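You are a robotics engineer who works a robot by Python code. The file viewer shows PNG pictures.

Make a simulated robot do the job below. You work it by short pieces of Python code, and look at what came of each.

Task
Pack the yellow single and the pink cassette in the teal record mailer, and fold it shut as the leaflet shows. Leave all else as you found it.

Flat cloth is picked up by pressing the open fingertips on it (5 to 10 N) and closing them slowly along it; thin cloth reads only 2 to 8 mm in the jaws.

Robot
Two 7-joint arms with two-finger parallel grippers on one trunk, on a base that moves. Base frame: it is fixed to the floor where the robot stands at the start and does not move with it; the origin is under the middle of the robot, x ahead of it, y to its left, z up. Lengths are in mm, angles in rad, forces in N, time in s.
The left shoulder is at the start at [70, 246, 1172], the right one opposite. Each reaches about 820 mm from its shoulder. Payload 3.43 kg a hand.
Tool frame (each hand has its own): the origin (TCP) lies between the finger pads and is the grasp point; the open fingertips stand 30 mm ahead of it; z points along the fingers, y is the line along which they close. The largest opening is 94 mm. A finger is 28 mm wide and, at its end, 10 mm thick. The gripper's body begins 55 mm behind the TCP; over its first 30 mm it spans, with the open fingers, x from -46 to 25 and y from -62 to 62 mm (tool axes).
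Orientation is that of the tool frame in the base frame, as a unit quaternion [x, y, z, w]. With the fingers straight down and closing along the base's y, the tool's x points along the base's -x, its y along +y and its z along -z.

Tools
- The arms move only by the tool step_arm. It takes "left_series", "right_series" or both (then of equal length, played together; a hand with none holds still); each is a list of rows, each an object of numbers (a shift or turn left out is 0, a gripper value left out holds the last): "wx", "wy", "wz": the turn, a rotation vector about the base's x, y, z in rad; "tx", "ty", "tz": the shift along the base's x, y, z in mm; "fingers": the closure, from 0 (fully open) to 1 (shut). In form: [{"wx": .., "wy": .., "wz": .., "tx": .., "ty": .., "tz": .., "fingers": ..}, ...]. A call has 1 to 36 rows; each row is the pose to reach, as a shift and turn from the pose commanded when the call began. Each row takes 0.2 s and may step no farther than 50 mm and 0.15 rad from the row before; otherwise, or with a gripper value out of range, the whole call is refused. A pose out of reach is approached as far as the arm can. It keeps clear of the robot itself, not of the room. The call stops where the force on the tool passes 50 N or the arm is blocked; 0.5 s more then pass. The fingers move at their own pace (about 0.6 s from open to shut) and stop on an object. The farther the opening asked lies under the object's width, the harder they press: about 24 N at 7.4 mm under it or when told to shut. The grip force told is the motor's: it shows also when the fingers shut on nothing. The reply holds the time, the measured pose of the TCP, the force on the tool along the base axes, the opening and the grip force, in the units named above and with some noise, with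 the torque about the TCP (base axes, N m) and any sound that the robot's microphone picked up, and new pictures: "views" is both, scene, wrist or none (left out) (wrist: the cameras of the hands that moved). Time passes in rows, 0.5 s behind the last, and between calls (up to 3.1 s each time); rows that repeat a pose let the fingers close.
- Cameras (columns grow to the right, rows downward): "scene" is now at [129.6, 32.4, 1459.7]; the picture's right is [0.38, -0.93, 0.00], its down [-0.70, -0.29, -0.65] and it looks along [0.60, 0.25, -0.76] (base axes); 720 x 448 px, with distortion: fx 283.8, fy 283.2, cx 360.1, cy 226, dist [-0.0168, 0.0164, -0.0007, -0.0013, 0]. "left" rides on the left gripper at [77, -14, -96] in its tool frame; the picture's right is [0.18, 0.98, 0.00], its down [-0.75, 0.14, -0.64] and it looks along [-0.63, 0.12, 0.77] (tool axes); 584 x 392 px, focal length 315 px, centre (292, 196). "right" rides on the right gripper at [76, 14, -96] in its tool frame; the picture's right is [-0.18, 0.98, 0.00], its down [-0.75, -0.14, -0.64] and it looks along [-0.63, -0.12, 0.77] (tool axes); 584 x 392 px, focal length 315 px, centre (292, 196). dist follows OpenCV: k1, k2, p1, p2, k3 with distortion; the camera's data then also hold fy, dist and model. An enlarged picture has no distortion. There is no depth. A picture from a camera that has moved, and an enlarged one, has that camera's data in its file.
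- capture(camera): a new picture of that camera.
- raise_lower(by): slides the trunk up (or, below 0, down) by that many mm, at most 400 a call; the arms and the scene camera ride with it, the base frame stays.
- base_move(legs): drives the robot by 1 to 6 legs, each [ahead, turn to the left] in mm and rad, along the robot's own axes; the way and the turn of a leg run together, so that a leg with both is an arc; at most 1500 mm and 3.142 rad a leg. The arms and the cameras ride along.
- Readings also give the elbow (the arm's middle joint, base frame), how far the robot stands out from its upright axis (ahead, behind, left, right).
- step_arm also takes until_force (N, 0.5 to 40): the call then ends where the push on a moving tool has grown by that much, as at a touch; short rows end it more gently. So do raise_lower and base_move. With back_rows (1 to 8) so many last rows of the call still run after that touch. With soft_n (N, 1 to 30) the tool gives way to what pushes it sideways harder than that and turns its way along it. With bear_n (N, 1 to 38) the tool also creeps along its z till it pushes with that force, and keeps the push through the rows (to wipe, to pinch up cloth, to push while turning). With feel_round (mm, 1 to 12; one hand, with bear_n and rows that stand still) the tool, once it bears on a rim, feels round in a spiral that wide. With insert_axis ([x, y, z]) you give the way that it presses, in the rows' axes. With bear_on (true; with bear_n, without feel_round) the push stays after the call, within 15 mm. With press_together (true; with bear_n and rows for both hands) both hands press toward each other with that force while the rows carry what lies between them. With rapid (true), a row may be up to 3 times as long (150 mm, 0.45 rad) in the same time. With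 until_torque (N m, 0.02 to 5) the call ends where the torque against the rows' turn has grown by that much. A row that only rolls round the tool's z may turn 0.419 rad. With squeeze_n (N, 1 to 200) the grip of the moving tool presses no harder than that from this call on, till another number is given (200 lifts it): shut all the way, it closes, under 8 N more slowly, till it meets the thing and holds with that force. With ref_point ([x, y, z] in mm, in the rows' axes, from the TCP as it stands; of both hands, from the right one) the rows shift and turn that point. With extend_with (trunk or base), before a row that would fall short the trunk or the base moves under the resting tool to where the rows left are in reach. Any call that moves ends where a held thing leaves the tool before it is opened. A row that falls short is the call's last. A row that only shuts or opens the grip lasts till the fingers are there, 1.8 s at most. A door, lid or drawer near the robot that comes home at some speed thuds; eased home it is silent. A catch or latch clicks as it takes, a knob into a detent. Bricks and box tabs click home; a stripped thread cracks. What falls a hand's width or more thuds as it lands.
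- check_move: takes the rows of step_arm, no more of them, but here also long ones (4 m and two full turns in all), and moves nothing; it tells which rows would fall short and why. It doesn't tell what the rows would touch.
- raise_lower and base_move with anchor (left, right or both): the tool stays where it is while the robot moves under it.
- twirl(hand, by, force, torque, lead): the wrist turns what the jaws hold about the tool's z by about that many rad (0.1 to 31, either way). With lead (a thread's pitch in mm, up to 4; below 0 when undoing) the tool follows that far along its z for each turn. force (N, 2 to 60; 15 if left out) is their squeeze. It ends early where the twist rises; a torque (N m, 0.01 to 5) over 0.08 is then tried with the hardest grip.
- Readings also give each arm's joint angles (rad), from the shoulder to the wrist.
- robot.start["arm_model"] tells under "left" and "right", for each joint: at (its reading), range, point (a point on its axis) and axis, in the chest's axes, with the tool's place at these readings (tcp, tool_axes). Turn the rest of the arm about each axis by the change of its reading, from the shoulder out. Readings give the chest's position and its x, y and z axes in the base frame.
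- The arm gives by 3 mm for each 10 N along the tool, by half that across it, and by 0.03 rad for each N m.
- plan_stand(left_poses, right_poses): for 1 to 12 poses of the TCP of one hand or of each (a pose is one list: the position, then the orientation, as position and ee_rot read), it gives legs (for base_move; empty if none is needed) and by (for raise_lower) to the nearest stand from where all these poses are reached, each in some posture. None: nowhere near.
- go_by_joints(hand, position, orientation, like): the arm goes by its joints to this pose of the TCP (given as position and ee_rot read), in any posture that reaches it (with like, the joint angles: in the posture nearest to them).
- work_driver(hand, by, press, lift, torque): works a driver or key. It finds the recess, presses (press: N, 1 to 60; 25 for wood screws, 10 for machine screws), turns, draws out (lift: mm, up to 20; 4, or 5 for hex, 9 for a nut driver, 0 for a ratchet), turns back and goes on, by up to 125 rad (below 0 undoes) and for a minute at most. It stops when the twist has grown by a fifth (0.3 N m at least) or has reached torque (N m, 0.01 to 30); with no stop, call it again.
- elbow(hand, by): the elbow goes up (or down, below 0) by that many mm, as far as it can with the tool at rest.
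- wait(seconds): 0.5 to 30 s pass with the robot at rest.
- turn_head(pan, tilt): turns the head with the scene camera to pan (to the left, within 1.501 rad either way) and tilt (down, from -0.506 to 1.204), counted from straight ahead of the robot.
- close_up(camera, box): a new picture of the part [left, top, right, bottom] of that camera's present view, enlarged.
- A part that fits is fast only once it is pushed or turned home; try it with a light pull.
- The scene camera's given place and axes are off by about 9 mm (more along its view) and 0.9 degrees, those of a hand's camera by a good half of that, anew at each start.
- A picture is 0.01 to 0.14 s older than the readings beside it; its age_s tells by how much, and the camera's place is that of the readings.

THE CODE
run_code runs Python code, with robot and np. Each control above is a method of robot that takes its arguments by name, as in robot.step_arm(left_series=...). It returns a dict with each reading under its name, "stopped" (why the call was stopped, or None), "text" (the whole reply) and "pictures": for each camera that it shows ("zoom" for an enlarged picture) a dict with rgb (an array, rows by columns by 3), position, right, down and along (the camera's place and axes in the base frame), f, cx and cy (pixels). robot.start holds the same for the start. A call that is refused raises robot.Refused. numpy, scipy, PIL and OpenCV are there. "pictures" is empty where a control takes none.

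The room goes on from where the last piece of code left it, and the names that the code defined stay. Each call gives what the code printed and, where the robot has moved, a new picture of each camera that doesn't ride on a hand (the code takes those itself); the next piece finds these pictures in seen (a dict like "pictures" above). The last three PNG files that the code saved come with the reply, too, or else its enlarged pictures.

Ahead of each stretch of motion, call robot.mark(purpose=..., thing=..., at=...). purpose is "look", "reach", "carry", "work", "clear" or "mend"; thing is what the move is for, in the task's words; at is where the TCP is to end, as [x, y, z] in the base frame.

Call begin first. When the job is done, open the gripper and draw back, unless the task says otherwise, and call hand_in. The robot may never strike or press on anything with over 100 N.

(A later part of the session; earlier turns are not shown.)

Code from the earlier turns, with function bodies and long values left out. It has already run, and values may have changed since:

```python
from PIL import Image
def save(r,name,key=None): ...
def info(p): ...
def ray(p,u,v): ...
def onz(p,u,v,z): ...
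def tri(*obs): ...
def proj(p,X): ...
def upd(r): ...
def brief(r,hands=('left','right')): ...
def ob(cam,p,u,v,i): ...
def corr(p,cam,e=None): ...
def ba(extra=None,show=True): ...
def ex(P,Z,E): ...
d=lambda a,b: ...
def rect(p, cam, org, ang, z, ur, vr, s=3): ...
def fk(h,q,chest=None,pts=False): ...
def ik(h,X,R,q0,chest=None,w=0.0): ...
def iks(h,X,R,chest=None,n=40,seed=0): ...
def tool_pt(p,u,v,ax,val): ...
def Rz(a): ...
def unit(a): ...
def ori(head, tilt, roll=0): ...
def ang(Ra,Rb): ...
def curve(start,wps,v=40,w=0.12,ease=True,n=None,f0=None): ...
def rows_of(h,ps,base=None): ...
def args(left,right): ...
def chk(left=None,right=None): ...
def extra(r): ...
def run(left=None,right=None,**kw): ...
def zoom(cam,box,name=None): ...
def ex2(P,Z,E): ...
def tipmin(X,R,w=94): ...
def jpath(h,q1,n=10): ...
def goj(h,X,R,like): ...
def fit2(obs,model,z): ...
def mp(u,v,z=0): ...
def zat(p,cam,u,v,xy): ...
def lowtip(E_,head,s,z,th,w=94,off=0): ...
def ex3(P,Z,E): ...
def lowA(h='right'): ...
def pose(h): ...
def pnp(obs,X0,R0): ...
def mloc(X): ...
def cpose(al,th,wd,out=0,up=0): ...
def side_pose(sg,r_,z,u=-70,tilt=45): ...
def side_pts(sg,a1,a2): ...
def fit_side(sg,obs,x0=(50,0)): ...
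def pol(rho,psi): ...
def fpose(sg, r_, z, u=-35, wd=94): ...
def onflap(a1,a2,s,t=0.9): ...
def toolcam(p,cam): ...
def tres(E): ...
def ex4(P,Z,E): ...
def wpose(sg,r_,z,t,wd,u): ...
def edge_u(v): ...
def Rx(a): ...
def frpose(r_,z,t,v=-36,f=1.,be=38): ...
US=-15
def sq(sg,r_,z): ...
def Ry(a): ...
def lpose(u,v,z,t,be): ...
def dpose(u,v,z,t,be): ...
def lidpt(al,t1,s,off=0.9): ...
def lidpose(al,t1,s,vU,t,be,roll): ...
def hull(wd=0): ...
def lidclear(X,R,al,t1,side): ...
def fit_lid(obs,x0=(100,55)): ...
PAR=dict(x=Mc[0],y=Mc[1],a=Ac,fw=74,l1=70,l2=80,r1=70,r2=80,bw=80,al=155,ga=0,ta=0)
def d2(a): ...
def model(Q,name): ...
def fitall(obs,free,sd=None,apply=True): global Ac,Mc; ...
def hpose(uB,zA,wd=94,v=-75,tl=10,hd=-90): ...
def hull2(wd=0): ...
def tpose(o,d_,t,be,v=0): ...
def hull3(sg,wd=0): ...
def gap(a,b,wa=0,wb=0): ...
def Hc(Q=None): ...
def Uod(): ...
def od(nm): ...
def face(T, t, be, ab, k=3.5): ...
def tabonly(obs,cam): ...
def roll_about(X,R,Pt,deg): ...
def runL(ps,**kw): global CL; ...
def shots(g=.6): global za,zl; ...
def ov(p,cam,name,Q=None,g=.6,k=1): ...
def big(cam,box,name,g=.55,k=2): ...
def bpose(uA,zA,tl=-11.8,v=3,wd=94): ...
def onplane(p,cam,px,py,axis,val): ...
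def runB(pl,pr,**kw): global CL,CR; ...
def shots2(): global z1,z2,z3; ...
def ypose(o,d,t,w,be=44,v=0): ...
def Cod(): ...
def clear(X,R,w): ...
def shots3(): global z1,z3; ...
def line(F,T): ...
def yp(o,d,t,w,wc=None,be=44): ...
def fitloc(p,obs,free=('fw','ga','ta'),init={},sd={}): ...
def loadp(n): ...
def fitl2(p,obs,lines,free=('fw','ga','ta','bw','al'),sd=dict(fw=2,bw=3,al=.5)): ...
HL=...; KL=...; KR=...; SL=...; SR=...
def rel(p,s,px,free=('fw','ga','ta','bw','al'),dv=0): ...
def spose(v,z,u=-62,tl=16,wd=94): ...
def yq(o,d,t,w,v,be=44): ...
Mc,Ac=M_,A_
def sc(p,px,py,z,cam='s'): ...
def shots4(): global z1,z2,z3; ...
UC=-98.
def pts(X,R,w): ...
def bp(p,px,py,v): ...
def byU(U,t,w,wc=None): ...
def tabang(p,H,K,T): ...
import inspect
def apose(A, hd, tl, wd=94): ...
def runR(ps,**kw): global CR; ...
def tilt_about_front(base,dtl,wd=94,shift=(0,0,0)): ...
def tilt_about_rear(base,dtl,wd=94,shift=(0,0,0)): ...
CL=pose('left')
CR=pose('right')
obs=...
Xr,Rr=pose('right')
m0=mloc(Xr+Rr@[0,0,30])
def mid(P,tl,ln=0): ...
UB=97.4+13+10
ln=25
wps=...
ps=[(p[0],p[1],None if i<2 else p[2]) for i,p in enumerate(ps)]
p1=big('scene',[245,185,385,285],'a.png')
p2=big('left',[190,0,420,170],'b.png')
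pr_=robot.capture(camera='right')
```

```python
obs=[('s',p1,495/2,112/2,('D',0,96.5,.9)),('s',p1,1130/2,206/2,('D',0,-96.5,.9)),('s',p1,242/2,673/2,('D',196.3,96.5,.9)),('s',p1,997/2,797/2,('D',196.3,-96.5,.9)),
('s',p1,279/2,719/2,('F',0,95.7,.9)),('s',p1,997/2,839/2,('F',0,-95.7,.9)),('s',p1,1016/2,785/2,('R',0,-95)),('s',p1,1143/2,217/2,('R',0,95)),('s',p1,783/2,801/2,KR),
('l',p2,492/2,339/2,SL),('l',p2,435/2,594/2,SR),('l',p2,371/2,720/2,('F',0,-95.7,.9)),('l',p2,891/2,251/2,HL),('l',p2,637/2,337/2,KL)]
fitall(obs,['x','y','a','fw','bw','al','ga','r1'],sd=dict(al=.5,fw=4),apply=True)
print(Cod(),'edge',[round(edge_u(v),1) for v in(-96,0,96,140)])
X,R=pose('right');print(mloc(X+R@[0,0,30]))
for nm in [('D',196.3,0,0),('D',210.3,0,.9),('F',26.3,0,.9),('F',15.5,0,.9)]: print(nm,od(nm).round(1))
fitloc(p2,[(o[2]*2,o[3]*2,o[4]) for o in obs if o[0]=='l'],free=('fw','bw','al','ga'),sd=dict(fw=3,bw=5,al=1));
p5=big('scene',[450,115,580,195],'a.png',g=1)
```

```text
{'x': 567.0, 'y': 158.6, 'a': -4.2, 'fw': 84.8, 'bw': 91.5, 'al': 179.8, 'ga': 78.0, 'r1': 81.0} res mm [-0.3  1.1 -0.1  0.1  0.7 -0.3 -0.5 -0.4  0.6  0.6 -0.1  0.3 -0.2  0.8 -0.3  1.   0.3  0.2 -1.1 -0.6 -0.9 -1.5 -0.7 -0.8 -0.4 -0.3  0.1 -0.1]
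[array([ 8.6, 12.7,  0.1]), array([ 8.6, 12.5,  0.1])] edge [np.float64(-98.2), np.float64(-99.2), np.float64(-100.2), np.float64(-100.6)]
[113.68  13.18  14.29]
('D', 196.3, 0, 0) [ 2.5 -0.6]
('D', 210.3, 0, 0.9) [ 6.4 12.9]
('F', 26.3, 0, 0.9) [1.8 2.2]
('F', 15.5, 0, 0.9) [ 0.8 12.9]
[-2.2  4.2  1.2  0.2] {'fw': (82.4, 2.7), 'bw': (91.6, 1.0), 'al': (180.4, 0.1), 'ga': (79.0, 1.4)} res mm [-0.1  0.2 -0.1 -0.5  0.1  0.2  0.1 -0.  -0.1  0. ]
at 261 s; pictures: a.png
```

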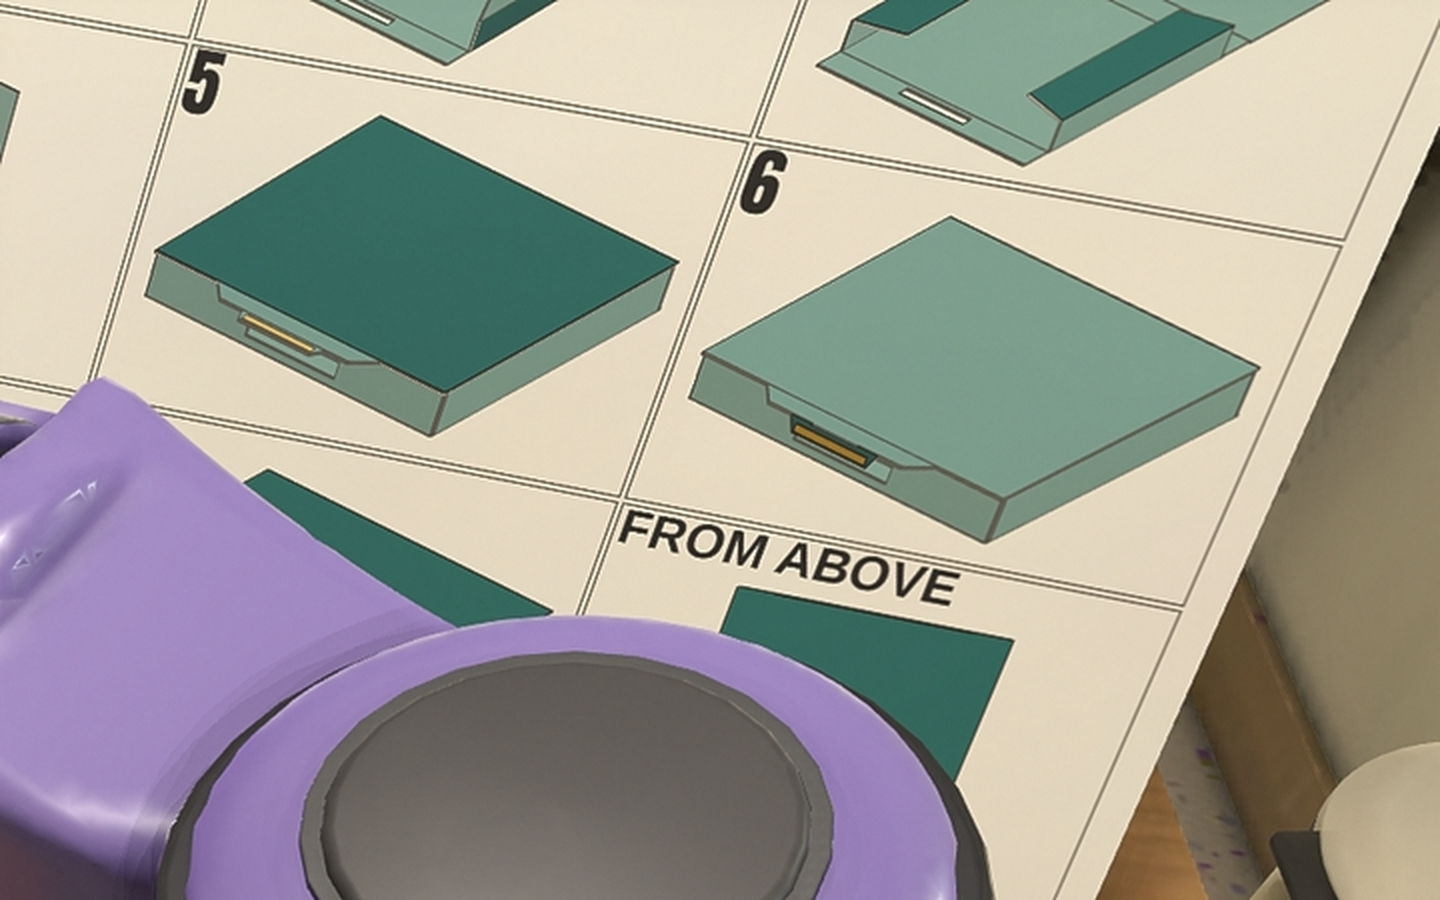

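```python
e1=(CL[0]+Rz(Ac)@np.array([4,4,1.0]),CL[1]);e2=(CL[0]+Rz(Ac)@np.array([27,5,1.0]),CL[1])
pl=curve(CL,[e1,e2],n=13);pl+=[pl[-1]]
robot.mark(purpose='work',thing='tab of the teal record mailer',at=[float(x) for x in (CL[0]+Rz(Ac)@np.array([14,5,1.0]))])
r=runL(pl,until_force=11)
p1=big('scene',[245,185,385,285],'a.png')
p2=big('left',[190,0,420,170],'b.png')
p4=big('left',[255,45,375,135],'c.png')
print(Cod())
```

```text
t 263.9 stopped stopped in row 12 (left hand): the force on the tool changed by as much as was asked; the commanded pose now lies on the row's line, as far along as the tool got
left [447.2, 180.5, 896.3] [0.652, 0.248, 0.272, 0.662] F [-1.7, 0.7, -0.2] T [0.02, 0.04, 0.01] w 0.2 g 18.1 
   q [1.504, 0.913, 0.691, 2.009, -1.976, 1.009, -2.162] elb [198.6, 511.3, 1136.5]
  >> left joints allow a turn about the tool's z of: [0.873, -5.411]
  >> stopped in row 12 (left hand): the force on the tool changed by as much as was asked; the commanded pose now lies on the row's line, as far along as the tool got
U [ 11.2   2.9 -16.7] right F [1.4, 0.4, -1.1]
[array([-8.2, 12.3,  3.9]), array([-8.2, 12.1,  3.9])]
at 264 s; pictures: scene, a.png, b.png, c.png
```

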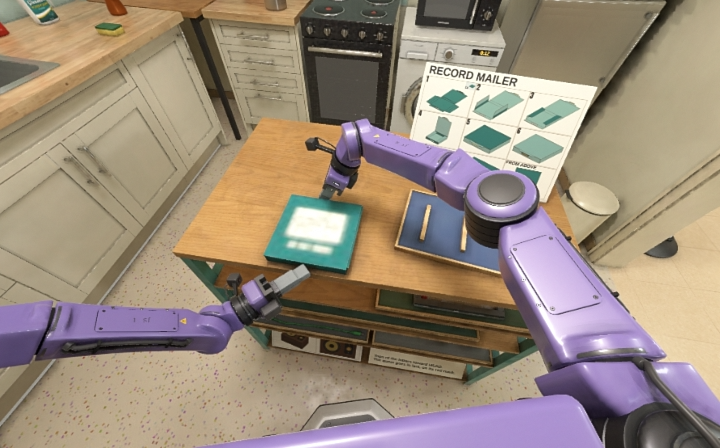

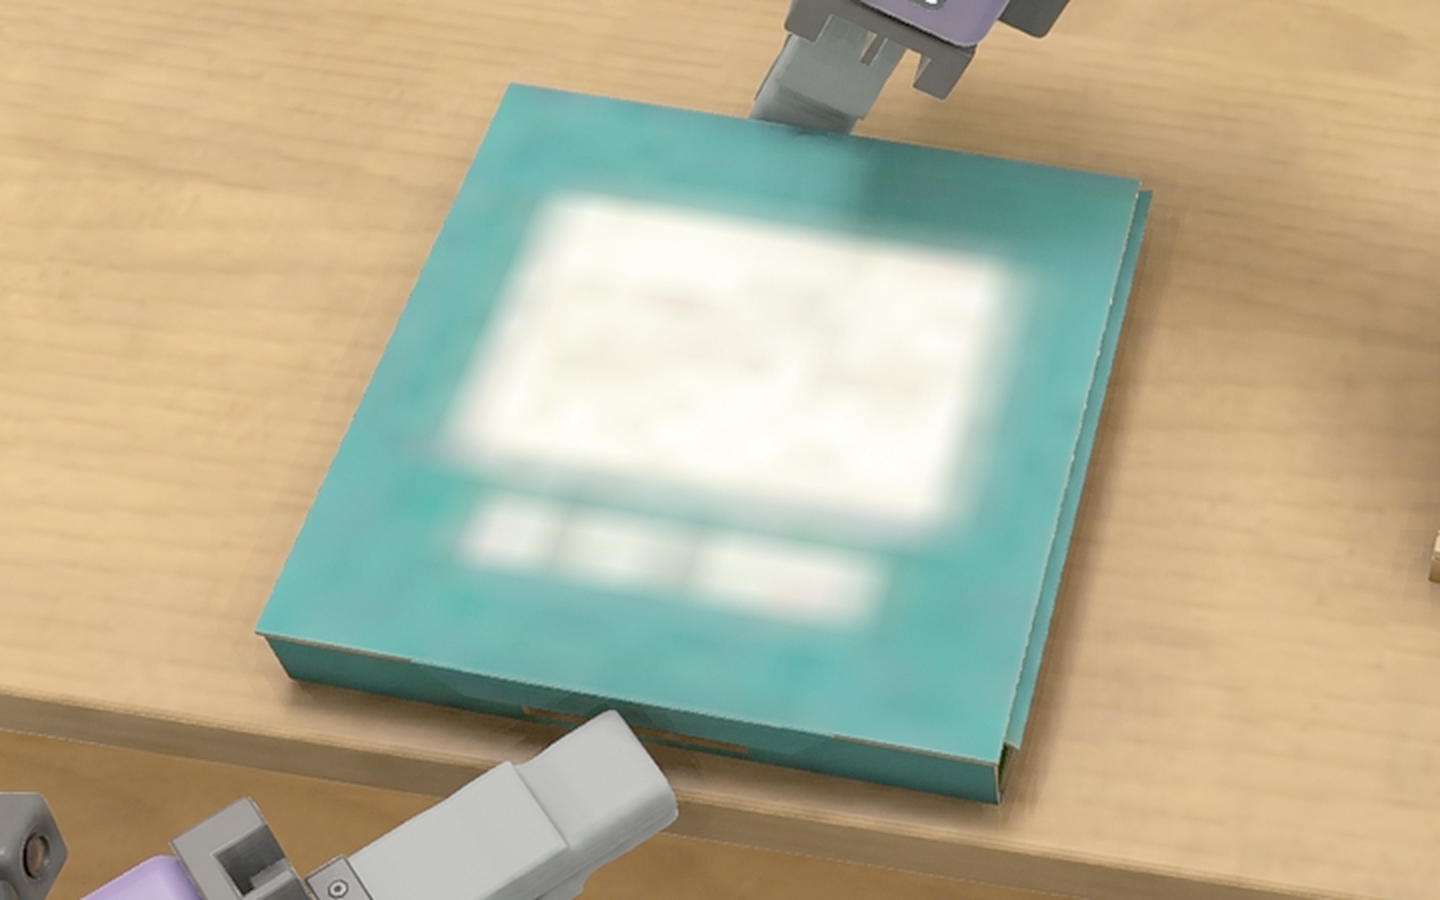

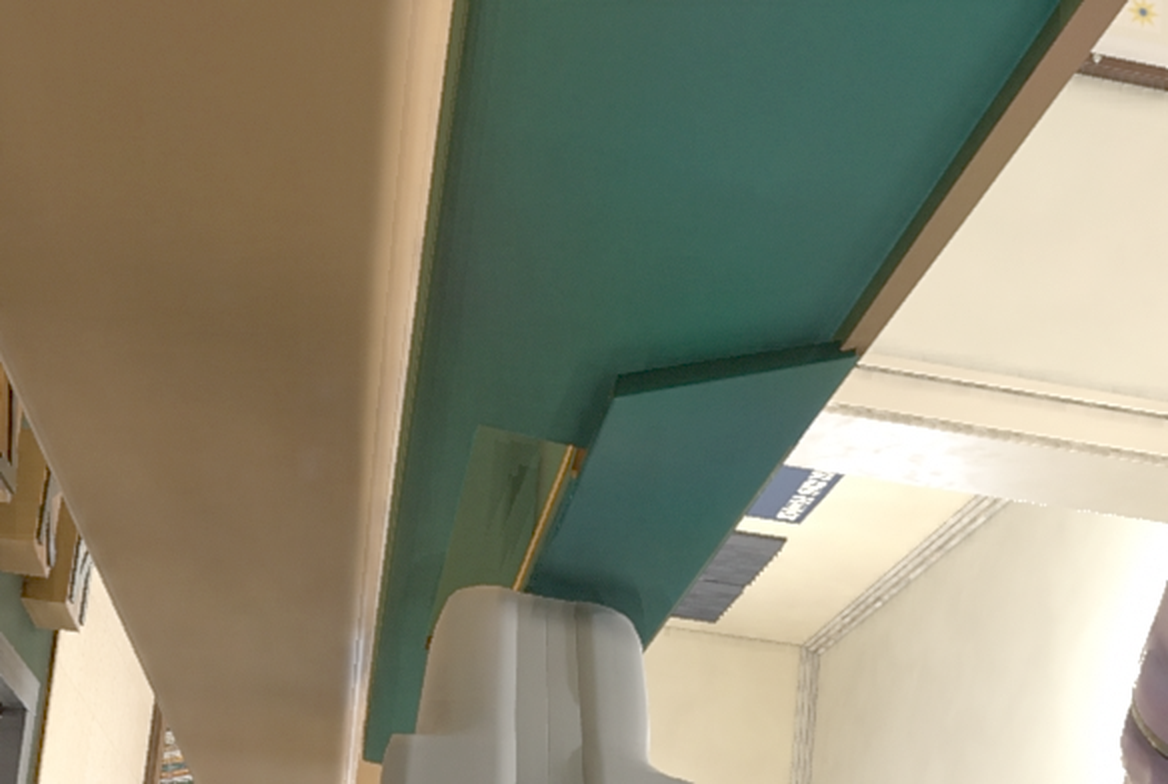

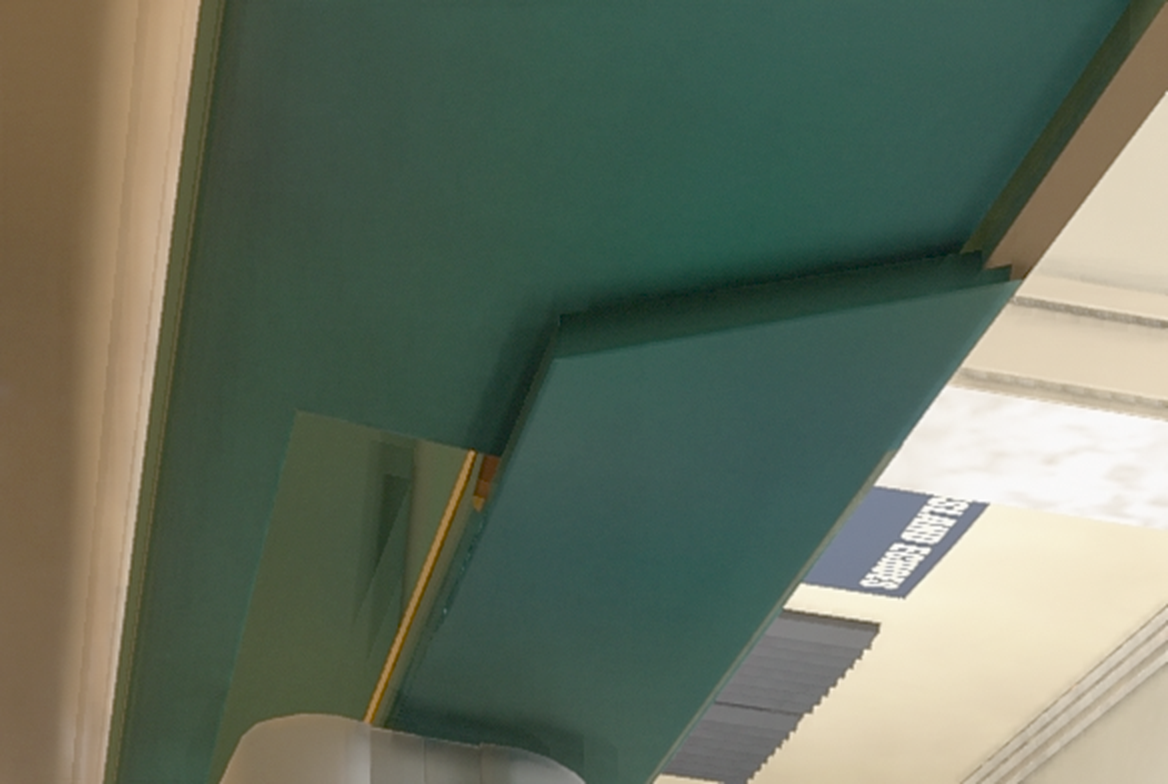

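```python
CL=pose('left');CR=pose('right')
obs=[('s',p1,511/2,83/2,('D',0,96.5,.9)),('s',p1,1140/2,180/2,('D',0,-96.5,.9)),('s',p1,255/2,631/2,('D',196.3,96.5,.9)),('s',p1,1000/2,761/2,('D',196.3,-96.5,.9)),
('s',p1,292/2,679/2,('F',0,95.7,.9)),('s',p1,1000/2,803/2,('F',0,-95.7,.9)),('s',p1,1021/2,749/2,('R',0,-95)),('s',p1,1153/2,191/2,('R',0,95)),
('l',p2,479/2,425/2,SL),('l',p2,364/2,759/2,('F',0,-95.7,.9)),('l',p2,857/2,352/2,HL),('l',p2,615/2,398/2,KL)]
fitall(obs,['x','y','a','fw','bw','al','ga','r1'],sd=dict(al=.5,fw=4),apply=True)
print(Cod(),'edge',[round(edge_u(v),1) for v in(-96,0,96)])
print(bp(p2,857,352,53),bp(p2,615,398,43),bp(p2,479,425,28.5))
fitloc(p2,[(o[2]*2,o[3]*2,o[4]) for o in obs if o[0]=='l'],free=('fw','bw','al','ga'),sd=dict(fw=3,bw=5,al=1));
pa=big('scene',[325,250,355,280],'a.png')
pb=big('scene',[258,246,288,270],'b.png')
pc=robot.capture(camera='left');save(pc,'c.png')
for nm in [('L',0,-95),('L',0,95),('D',196.3,96.5,.9),('D',0,96.5,.9)]:
    for l1 in (80,85,90):
        Q=dict(PAR);Q['l1']=l1;print(nm,l1,(proj(corr(p1,'s'),model(Q,nm))[0]*2).round())
```

```text
{'x': 578.7, 'y': 158.0, 'a': -4.8, 'fw': 84.2, 'bw': 91.6, 'al': 180.2, 'ga': 88.2, 'r1': 79.9} res mm [-0.2  0.7 -0.4  0.1  1.2 -0.1 -0.5 -0.4  0.5 -0.1 -0.1 -0.1 -0.2  0.5 -0.2  1.1  0.3 -0.4  0.8 -0.5  0.2  0.1  0.4  0. ]
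[array([ 3.6, 12.3,  2.5]), array([ 3.6, 12.1,  2.5])] edge [np.float64(-108.8), np.float64(-110.9), np.float64(-113.0)]
[3.3 0.8] [ 3.9 15.1] [ 0.4 23.7]
[-1.4  2.7 -0.7  0.1] {'fw': (84.4, 2.9), 'bw': (90.6, 1.0), 'al': (180.3, 0.1), 'ga': (87.8, 1.4)} res mm [-0.2 -0.   0.3  0.   0.1  0.  -0.1 -0. ]
('L', 0, -95) 80 [256. 618.]
('L', 0, -95) 85 [263. 619.]
('L', 0, -95) 90 [271. 620.]
('L', 0, 95) 80 [498.  95.]
('L', 0, 95) 85 [505.  96.]
('L', 0, 95) 90 [512.  97.]
('D', 196.3, 96.5, 0.9) 80 [259. 631.]
('D', 196.3, 96.5, 0.9) 85 [259. 631.]
('D', 196.3, 96.5, 0.9) 90 [259. 631.]
('D', 0, 96.5, 0.9) 80 [510.  85.]
('D', 0, 96.5, 0.9) 85 [510.  85.]
('D', 0, 96.5, 0.9) 90 [510.  85.]
at 264 s; pictures: a.png, b.png, c.png
```

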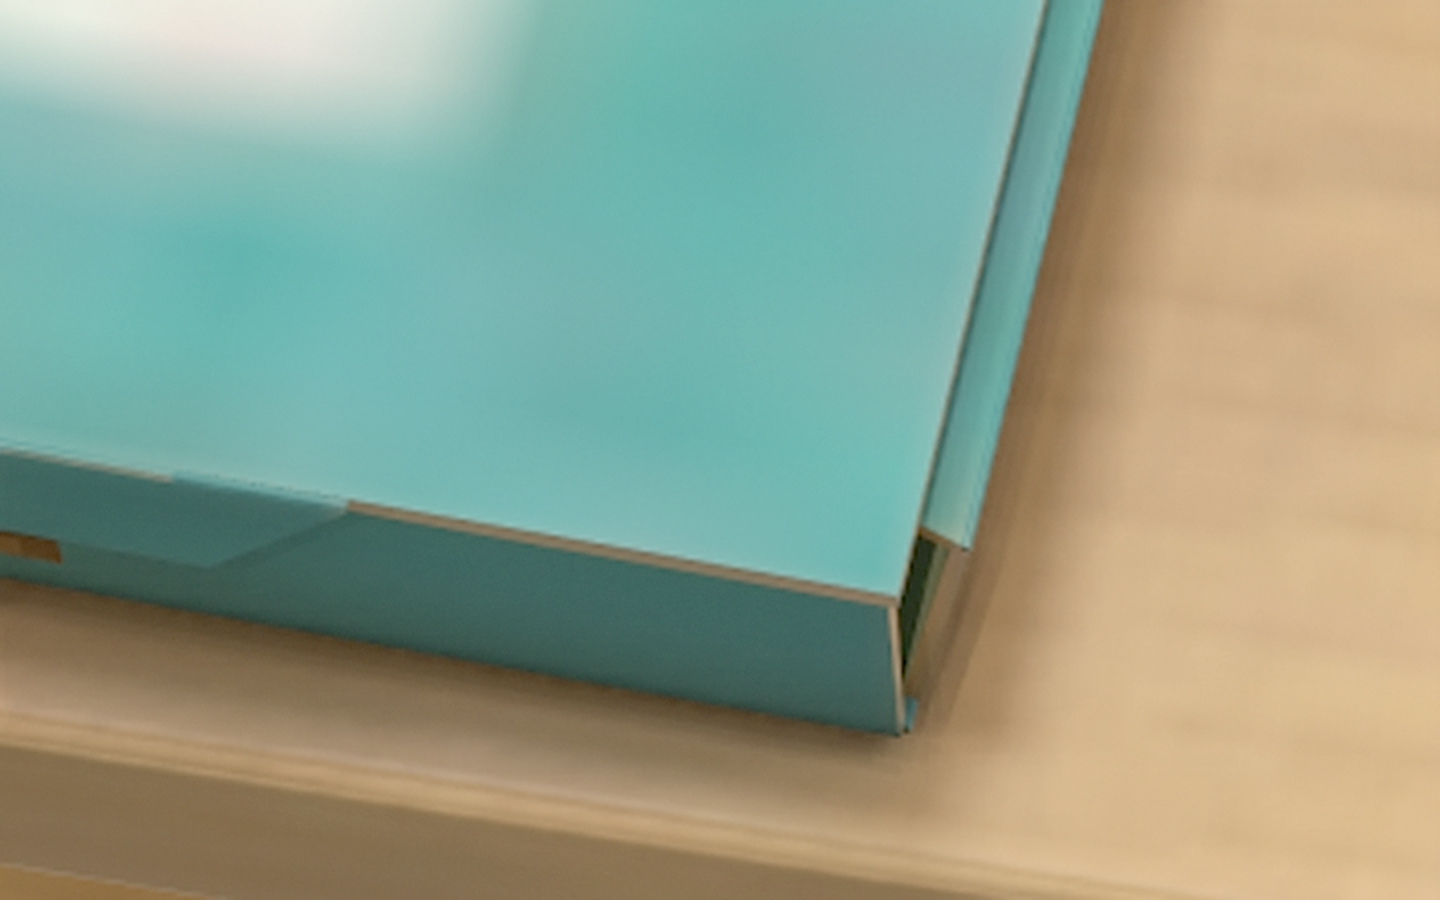

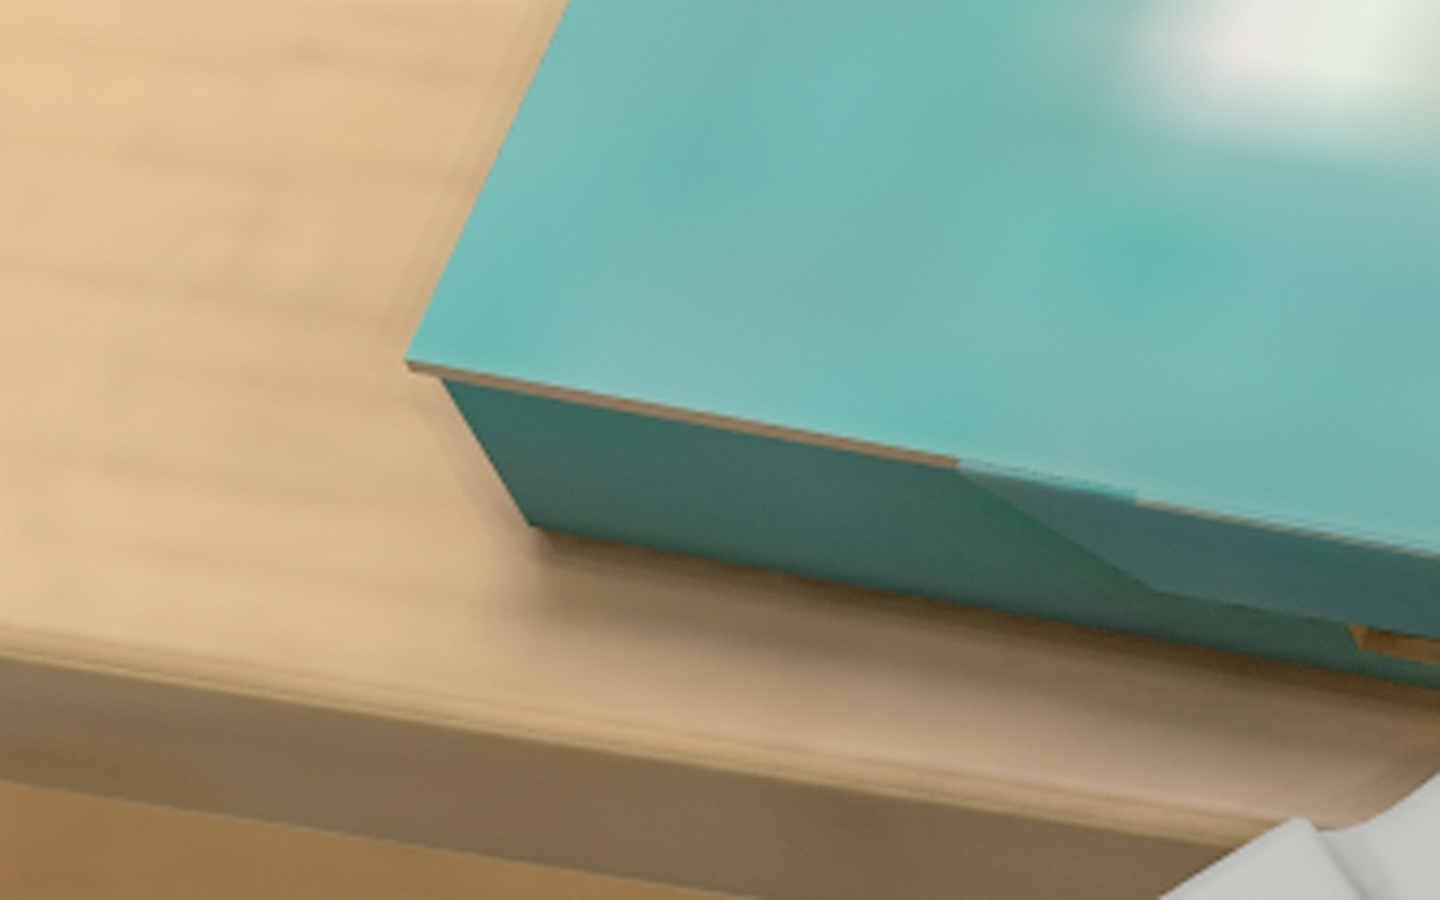

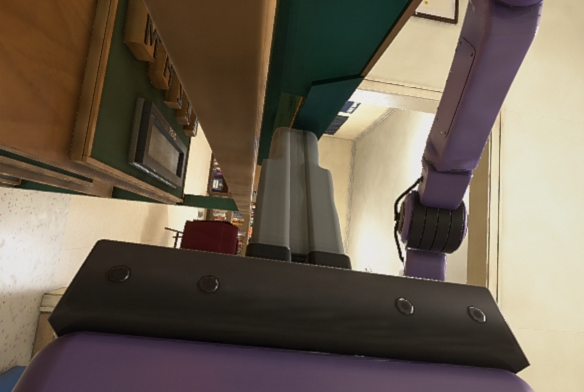

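```python
print(pa['f'],pa['cx'],pa['cy'],pa['rgb'].shape)
for nm,(x,y,z) in dict(lidcorner=(900,597,28.3),lidedge=(935,450,28.3),lidedge2=(1041,0,28.3),walltop=(969,549,24),walltop2=(1104,0,24),fwbot=(901,736,-1.8),floorcorner=(911,730,-1.8),floor2=(917,702,0),wallbot=(905,680,0)).items(): print(nm,sc(pa,x,y,z))
print('cam',mloc(corr(pa,'s')['position']))
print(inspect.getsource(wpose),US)
pd=robot.capture(camera='right');save(pd,'a.png')
```

```text
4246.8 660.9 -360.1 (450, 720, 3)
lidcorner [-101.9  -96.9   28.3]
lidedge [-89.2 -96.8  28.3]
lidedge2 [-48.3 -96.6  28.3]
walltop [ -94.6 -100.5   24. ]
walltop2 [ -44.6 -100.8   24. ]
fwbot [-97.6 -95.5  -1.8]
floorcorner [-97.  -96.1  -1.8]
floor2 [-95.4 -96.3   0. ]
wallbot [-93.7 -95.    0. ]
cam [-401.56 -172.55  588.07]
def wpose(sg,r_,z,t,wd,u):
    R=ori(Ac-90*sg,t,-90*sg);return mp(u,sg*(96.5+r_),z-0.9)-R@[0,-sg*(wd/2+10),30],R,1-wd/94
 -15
at 264 s; pictures: a.png
```

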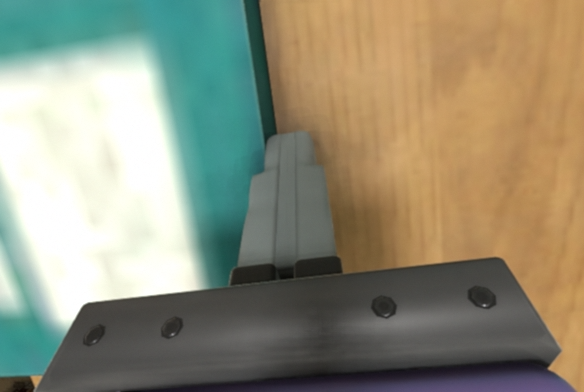

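```python
p6=big('left',[280,85,340,135],'a.png',g=.5)
q=corr(p6,'l');c=mloc(q['position']);cam=np.array([UC-c[0],27.4-c[2]]);print('cam o,d,v',cam,c[1])
im=p6['rgb'].astype(float);yl=(im[...,0]>1.6*im[...,2])&(im[...,0]>im[...,1]*1.08)&(im[...,0]>im[...,0].max()*.18)
def th(px,py):
    dr=Rz(Ac).T@(np.array(q['along'])+(px-q['cx'])/q['f']*np.array(q['right'])+(py-q['cy'])/q['f']*np.array(q['down']));return np.degrees(np.arctan2(dr[2],dr[0]))
for row in range(200,340,20):
    xs=np.where(yl[row,:330])[0]
    if len(xs): print(row,xs.min(),xs.max(),round(th(xs.min()-.5,row),2),round(th(xs.max()+.5,row),2))
K=od(('D',210.3,0,0));print(K)
for ta in (85,90,95,100,105):
    Q=dict(PAR);Q['ta']=ta;o_=[]
    for s in(210.31,214.4,218.8):
        p=mloc(model(Q,('D',s,0,.9)));o_.append(round(np.degrees(np.arctan2(p[2]-c[2],p[0]-c[0])),2))
    print(ta,o_)
```

```text
cam o,d,v [55.05 30.52] 139.94406151980755
200 185 195 14.78 15.34
220 177 187 14.77 15.34
240 169 179 14.75 15.33
260 162 171 14.79 15.33
280 154 164 14.77 15.38
300 146 156 14.76 15.38
320 138 148 14.74 15.37
[ 2.97 14.58]
85 [np.float64(16.14), np.float64(14.58), np.float64(13.1)]
90 [np.float64(16.12), np.float64(14.88), np.float64(13.73)]
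95 [np.float64(16.09), np.float64(15.21), np.float64(14.38)]
100 [np.float64(16.08), np.float64(15.54), np.float64(15.04)]
105 [np.float64(16.07), np.float64(15.88), np.float64(15.71)]
at 264 s; pictures: a.png
```

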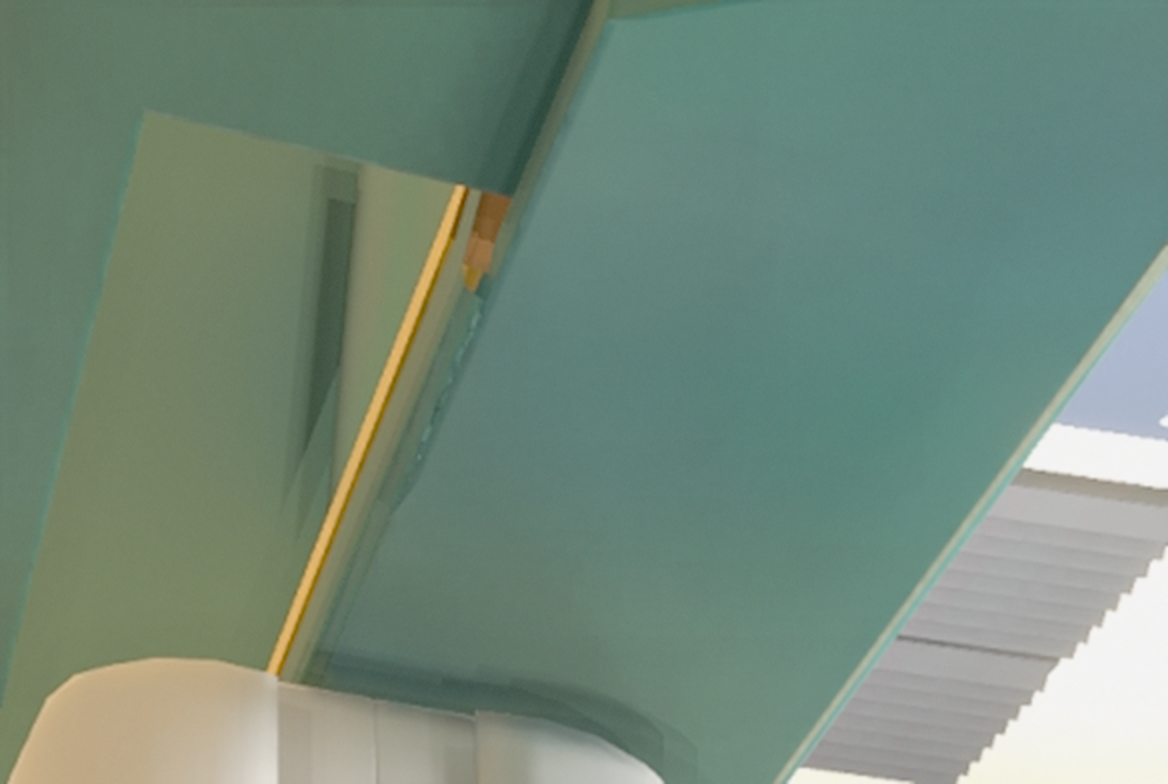

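```python
CL=pose('left');CR=pose('right')
l1=(CL[0]+Rz(Ac)@np.array([-45,8,10]),CL[1],1.);l2=(CL[0]+np.array([-85,55,75]),CL[1],.4);l3=(CL[0]+np.array([-100,95,130]),Ry(12)@CL[1],0.)
Rup=mid([0,0,0],12,12)[1]
r1=(CR[0]+np.array([4,-12,50]),CR[1],1.);r2=(np.array([610,20,1030.]),mid([0,0,0],5,20)[1],.4);r3=(np.array([480,-150,1070.]),Rup,0.)
N=13
pl=curve(CL,[l1,l2,l3],n=N,f0=1.);pr=curve(CR,[r1,r2,r3],n=N,f0=1.)
for ps in(pl,pr): print([round(np.linalg.norm(a[0]-b[0])) for a,b in zip(ps[1:],ps)])
print([(mloc(p[0]+p[1]@[14,-47*(1-p[2]),30]).round(0)) for p in pl[:7]])
assert chk(left=pl,right=pr)
robot.mark(purpose='clear',thing='teal record mailer',at=[float(x) for x in r3[0]])
r=runB(pl,pr)
p1=big('scene',[245,185,385,285],'a.png')
p5=big('scene',[380,50,620,300],'b.png',g=1)
pb=big('scene',[275,245,345,280],'c.png')
```

```text
[15, 18, 15, 17, 19, 20, 19, 18, 18, 18, 14, 7]
[29, 27, 37, 44, 43, 38, 37, 38, 38, 38, 29, 13]
[array([-109.,    3.,   16.]), array([-123.,    5.,   18.]), array([-140.,    8.,   23.]), array([-153.,   13.,   26.]), array([-164.,   20.,   31.]), array([-173.,   29.,   40.]), array([-181.,   38.,   50.])]
CHECK: every row is in reach
t 267.7 stopped None
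left [345.3, 276.2, 1025.4] [0.677, 0.319, 0.203, 0.632] F [-0.7, -0.5, 0.2] T [0.01, 0.02, 0.0] w 93.8 g 0.1 
   q [0.998, 1.897, 1.543, 2.508, -2.88, 0.553, -0.897] elb [-53.3, 528.6, 1209.3]
right [479.0, -150.4, 1071.3] [0.736, 0.66, 0.147, 0.005] F [0.1, 0.0, -0.1] T [0.02, 0.04, -0.02] w 91.9 g 0.1 
   q [2.519, 1.391, 0.883, 2.402, 1.229, 1.635, -0.764] elb [282.9, -481.5, 1224.4]
  >> left joints allow a turn about the tool's z of: [2.094, -4.538]
  >> right joints allow a turn about the tool's z of: [3.665, -2.269]
U [ 129.6 -124.2   67.8] B,A [array([-113.6, -306.8,  151.8]), array([ -21.6, -311.1,  170.7])]
at 268 s; pictures: scene, a.png, b.png, c.png
```

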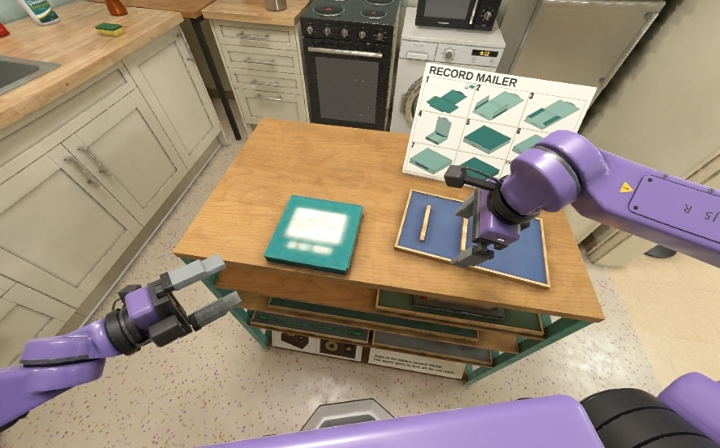

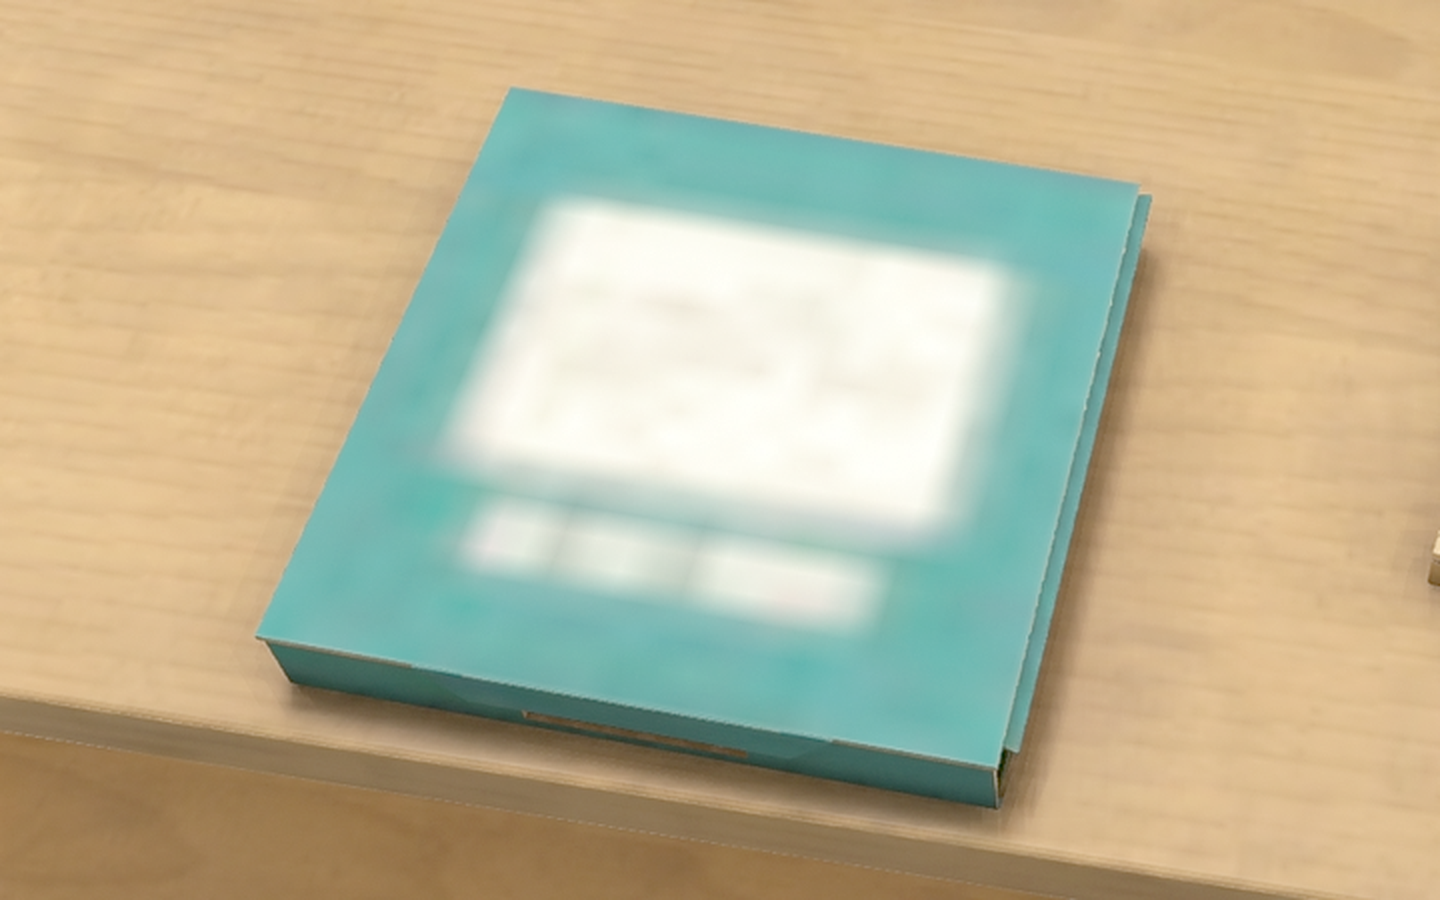

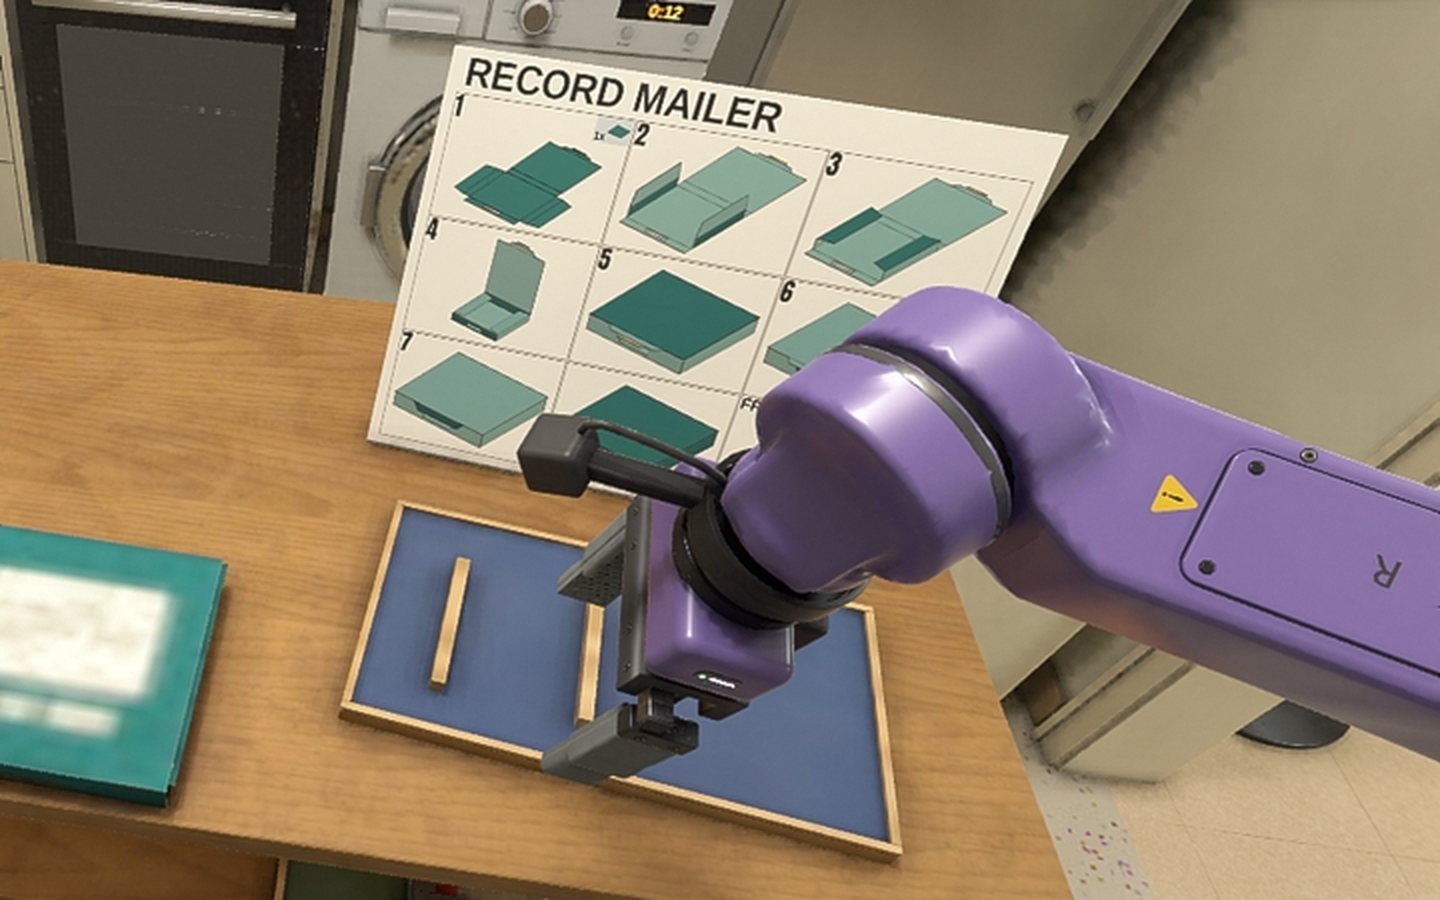

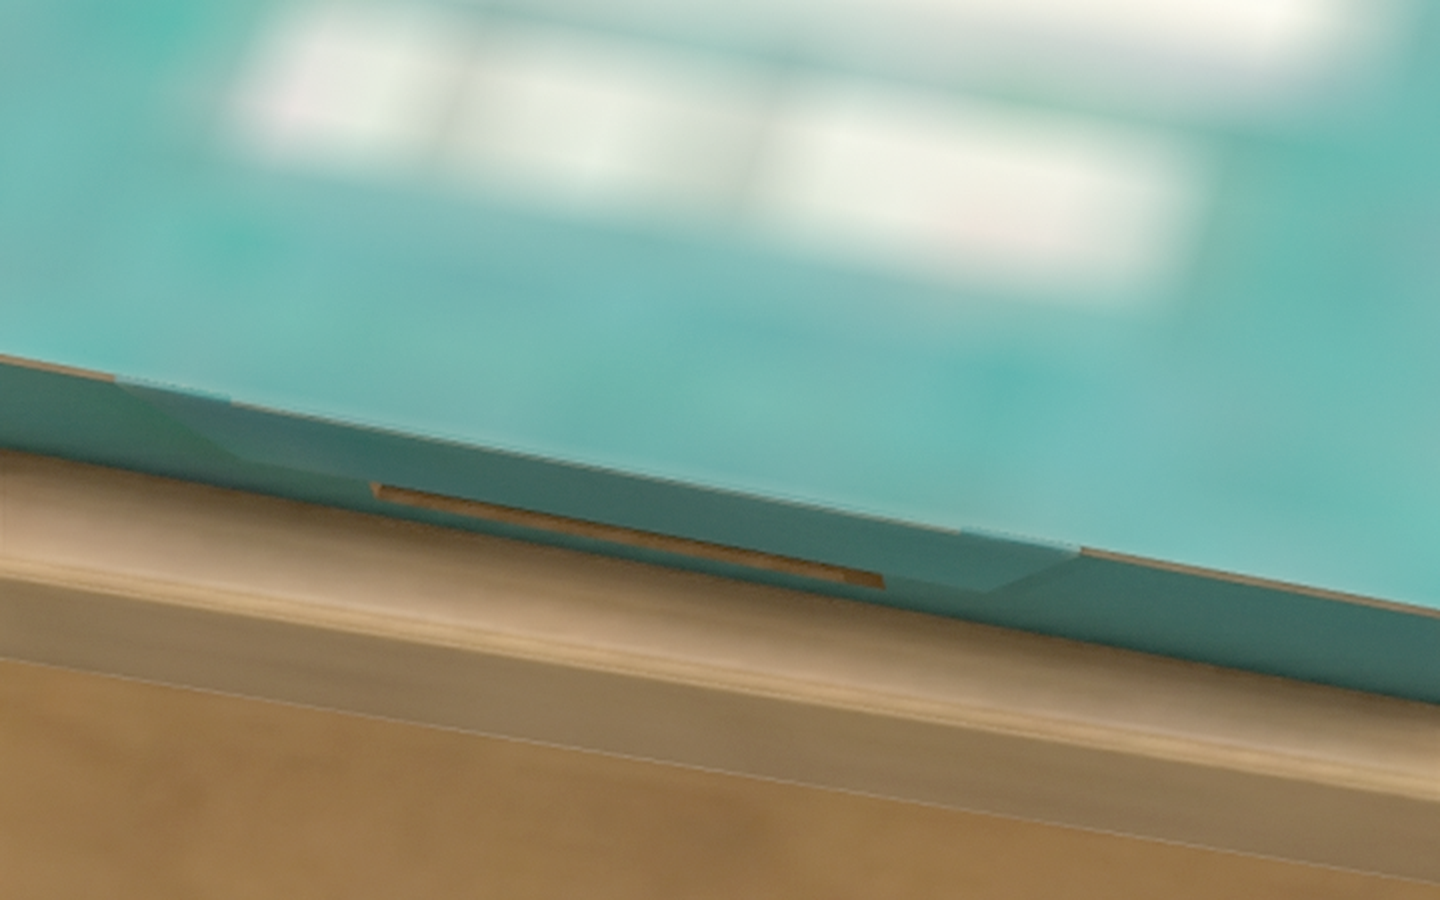

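```python
save(robot.capture(camera='left'),'a.png');save(robot.capture(camera='right'),'b.png')
Image.fromarray(robot.start['pictures']['scene']['rgb']).save('c.png')
```

```text
at 268 s; pictures: a.png, b.png, c.png
```

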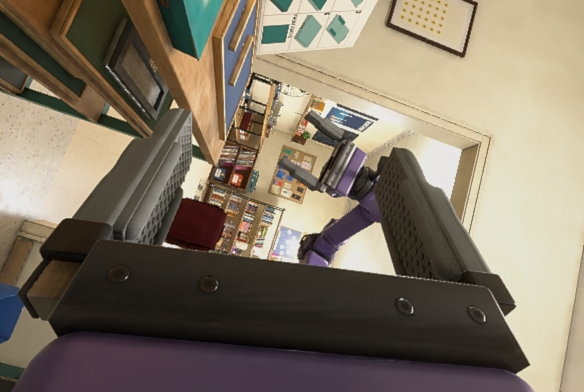

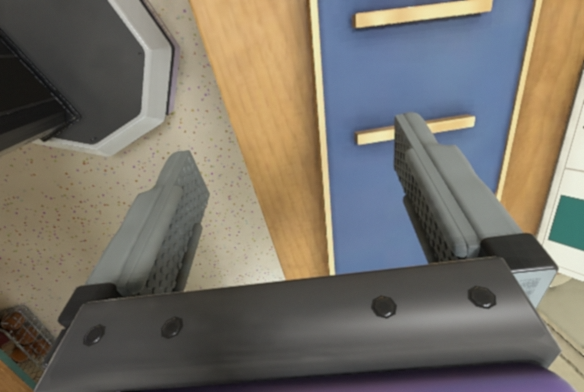

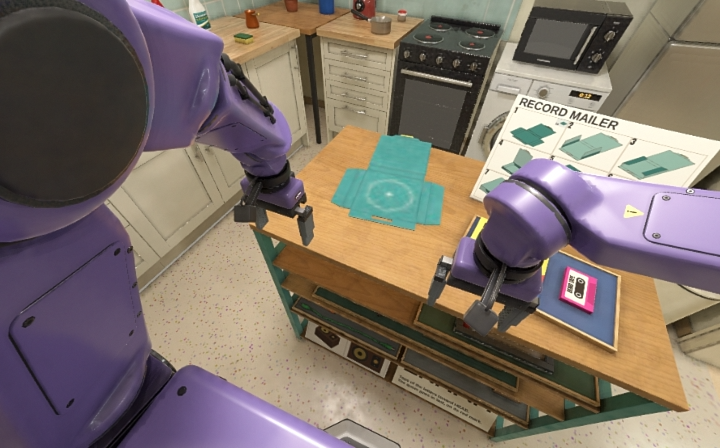

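```python
import cv2
def bpw(p,px,py,z):
    K=np.array([[p['f'],0,p['cx']],[0,p.get('fy',p['f']),p['cy']],[0,0,1.]]);n=cv2.undistortPoints(np.array([[[px,py]]],float),K,np.array(p.get('dist',[0]*5),float))[0,0]
    q=corr(p,'s');d=q['along']+n[0]*q['right']+n[1]*q['down'];return (q['position']+(z-q['position'][2])/d[2]*d).round()
s0=robot.start['pictures']['scene'];s1=robot.capture(camera='scene')['pictures']['scene']
print('mailer start',bpw(s0,389,194,881),'now',Mc)
print('tray near right',bpw(s0,617,350,893),bpw(s1,550,287,893),'leaflet left foot',bpw(s0,470,198,880),bpw(s1,402,173,880))
```

```text
mailer start [755. 177. 881.] now [578.71 158.01 881.5 ]
tray near right [ 488. -391.  893.] [ 485. -390.  893.] leaflet left foot [839. -58. 880.] [841. -56. 880.]
at 268 s; pictures: none, as the robot has not moved
```

Request:
hand_in()

```text
Handed in.
```

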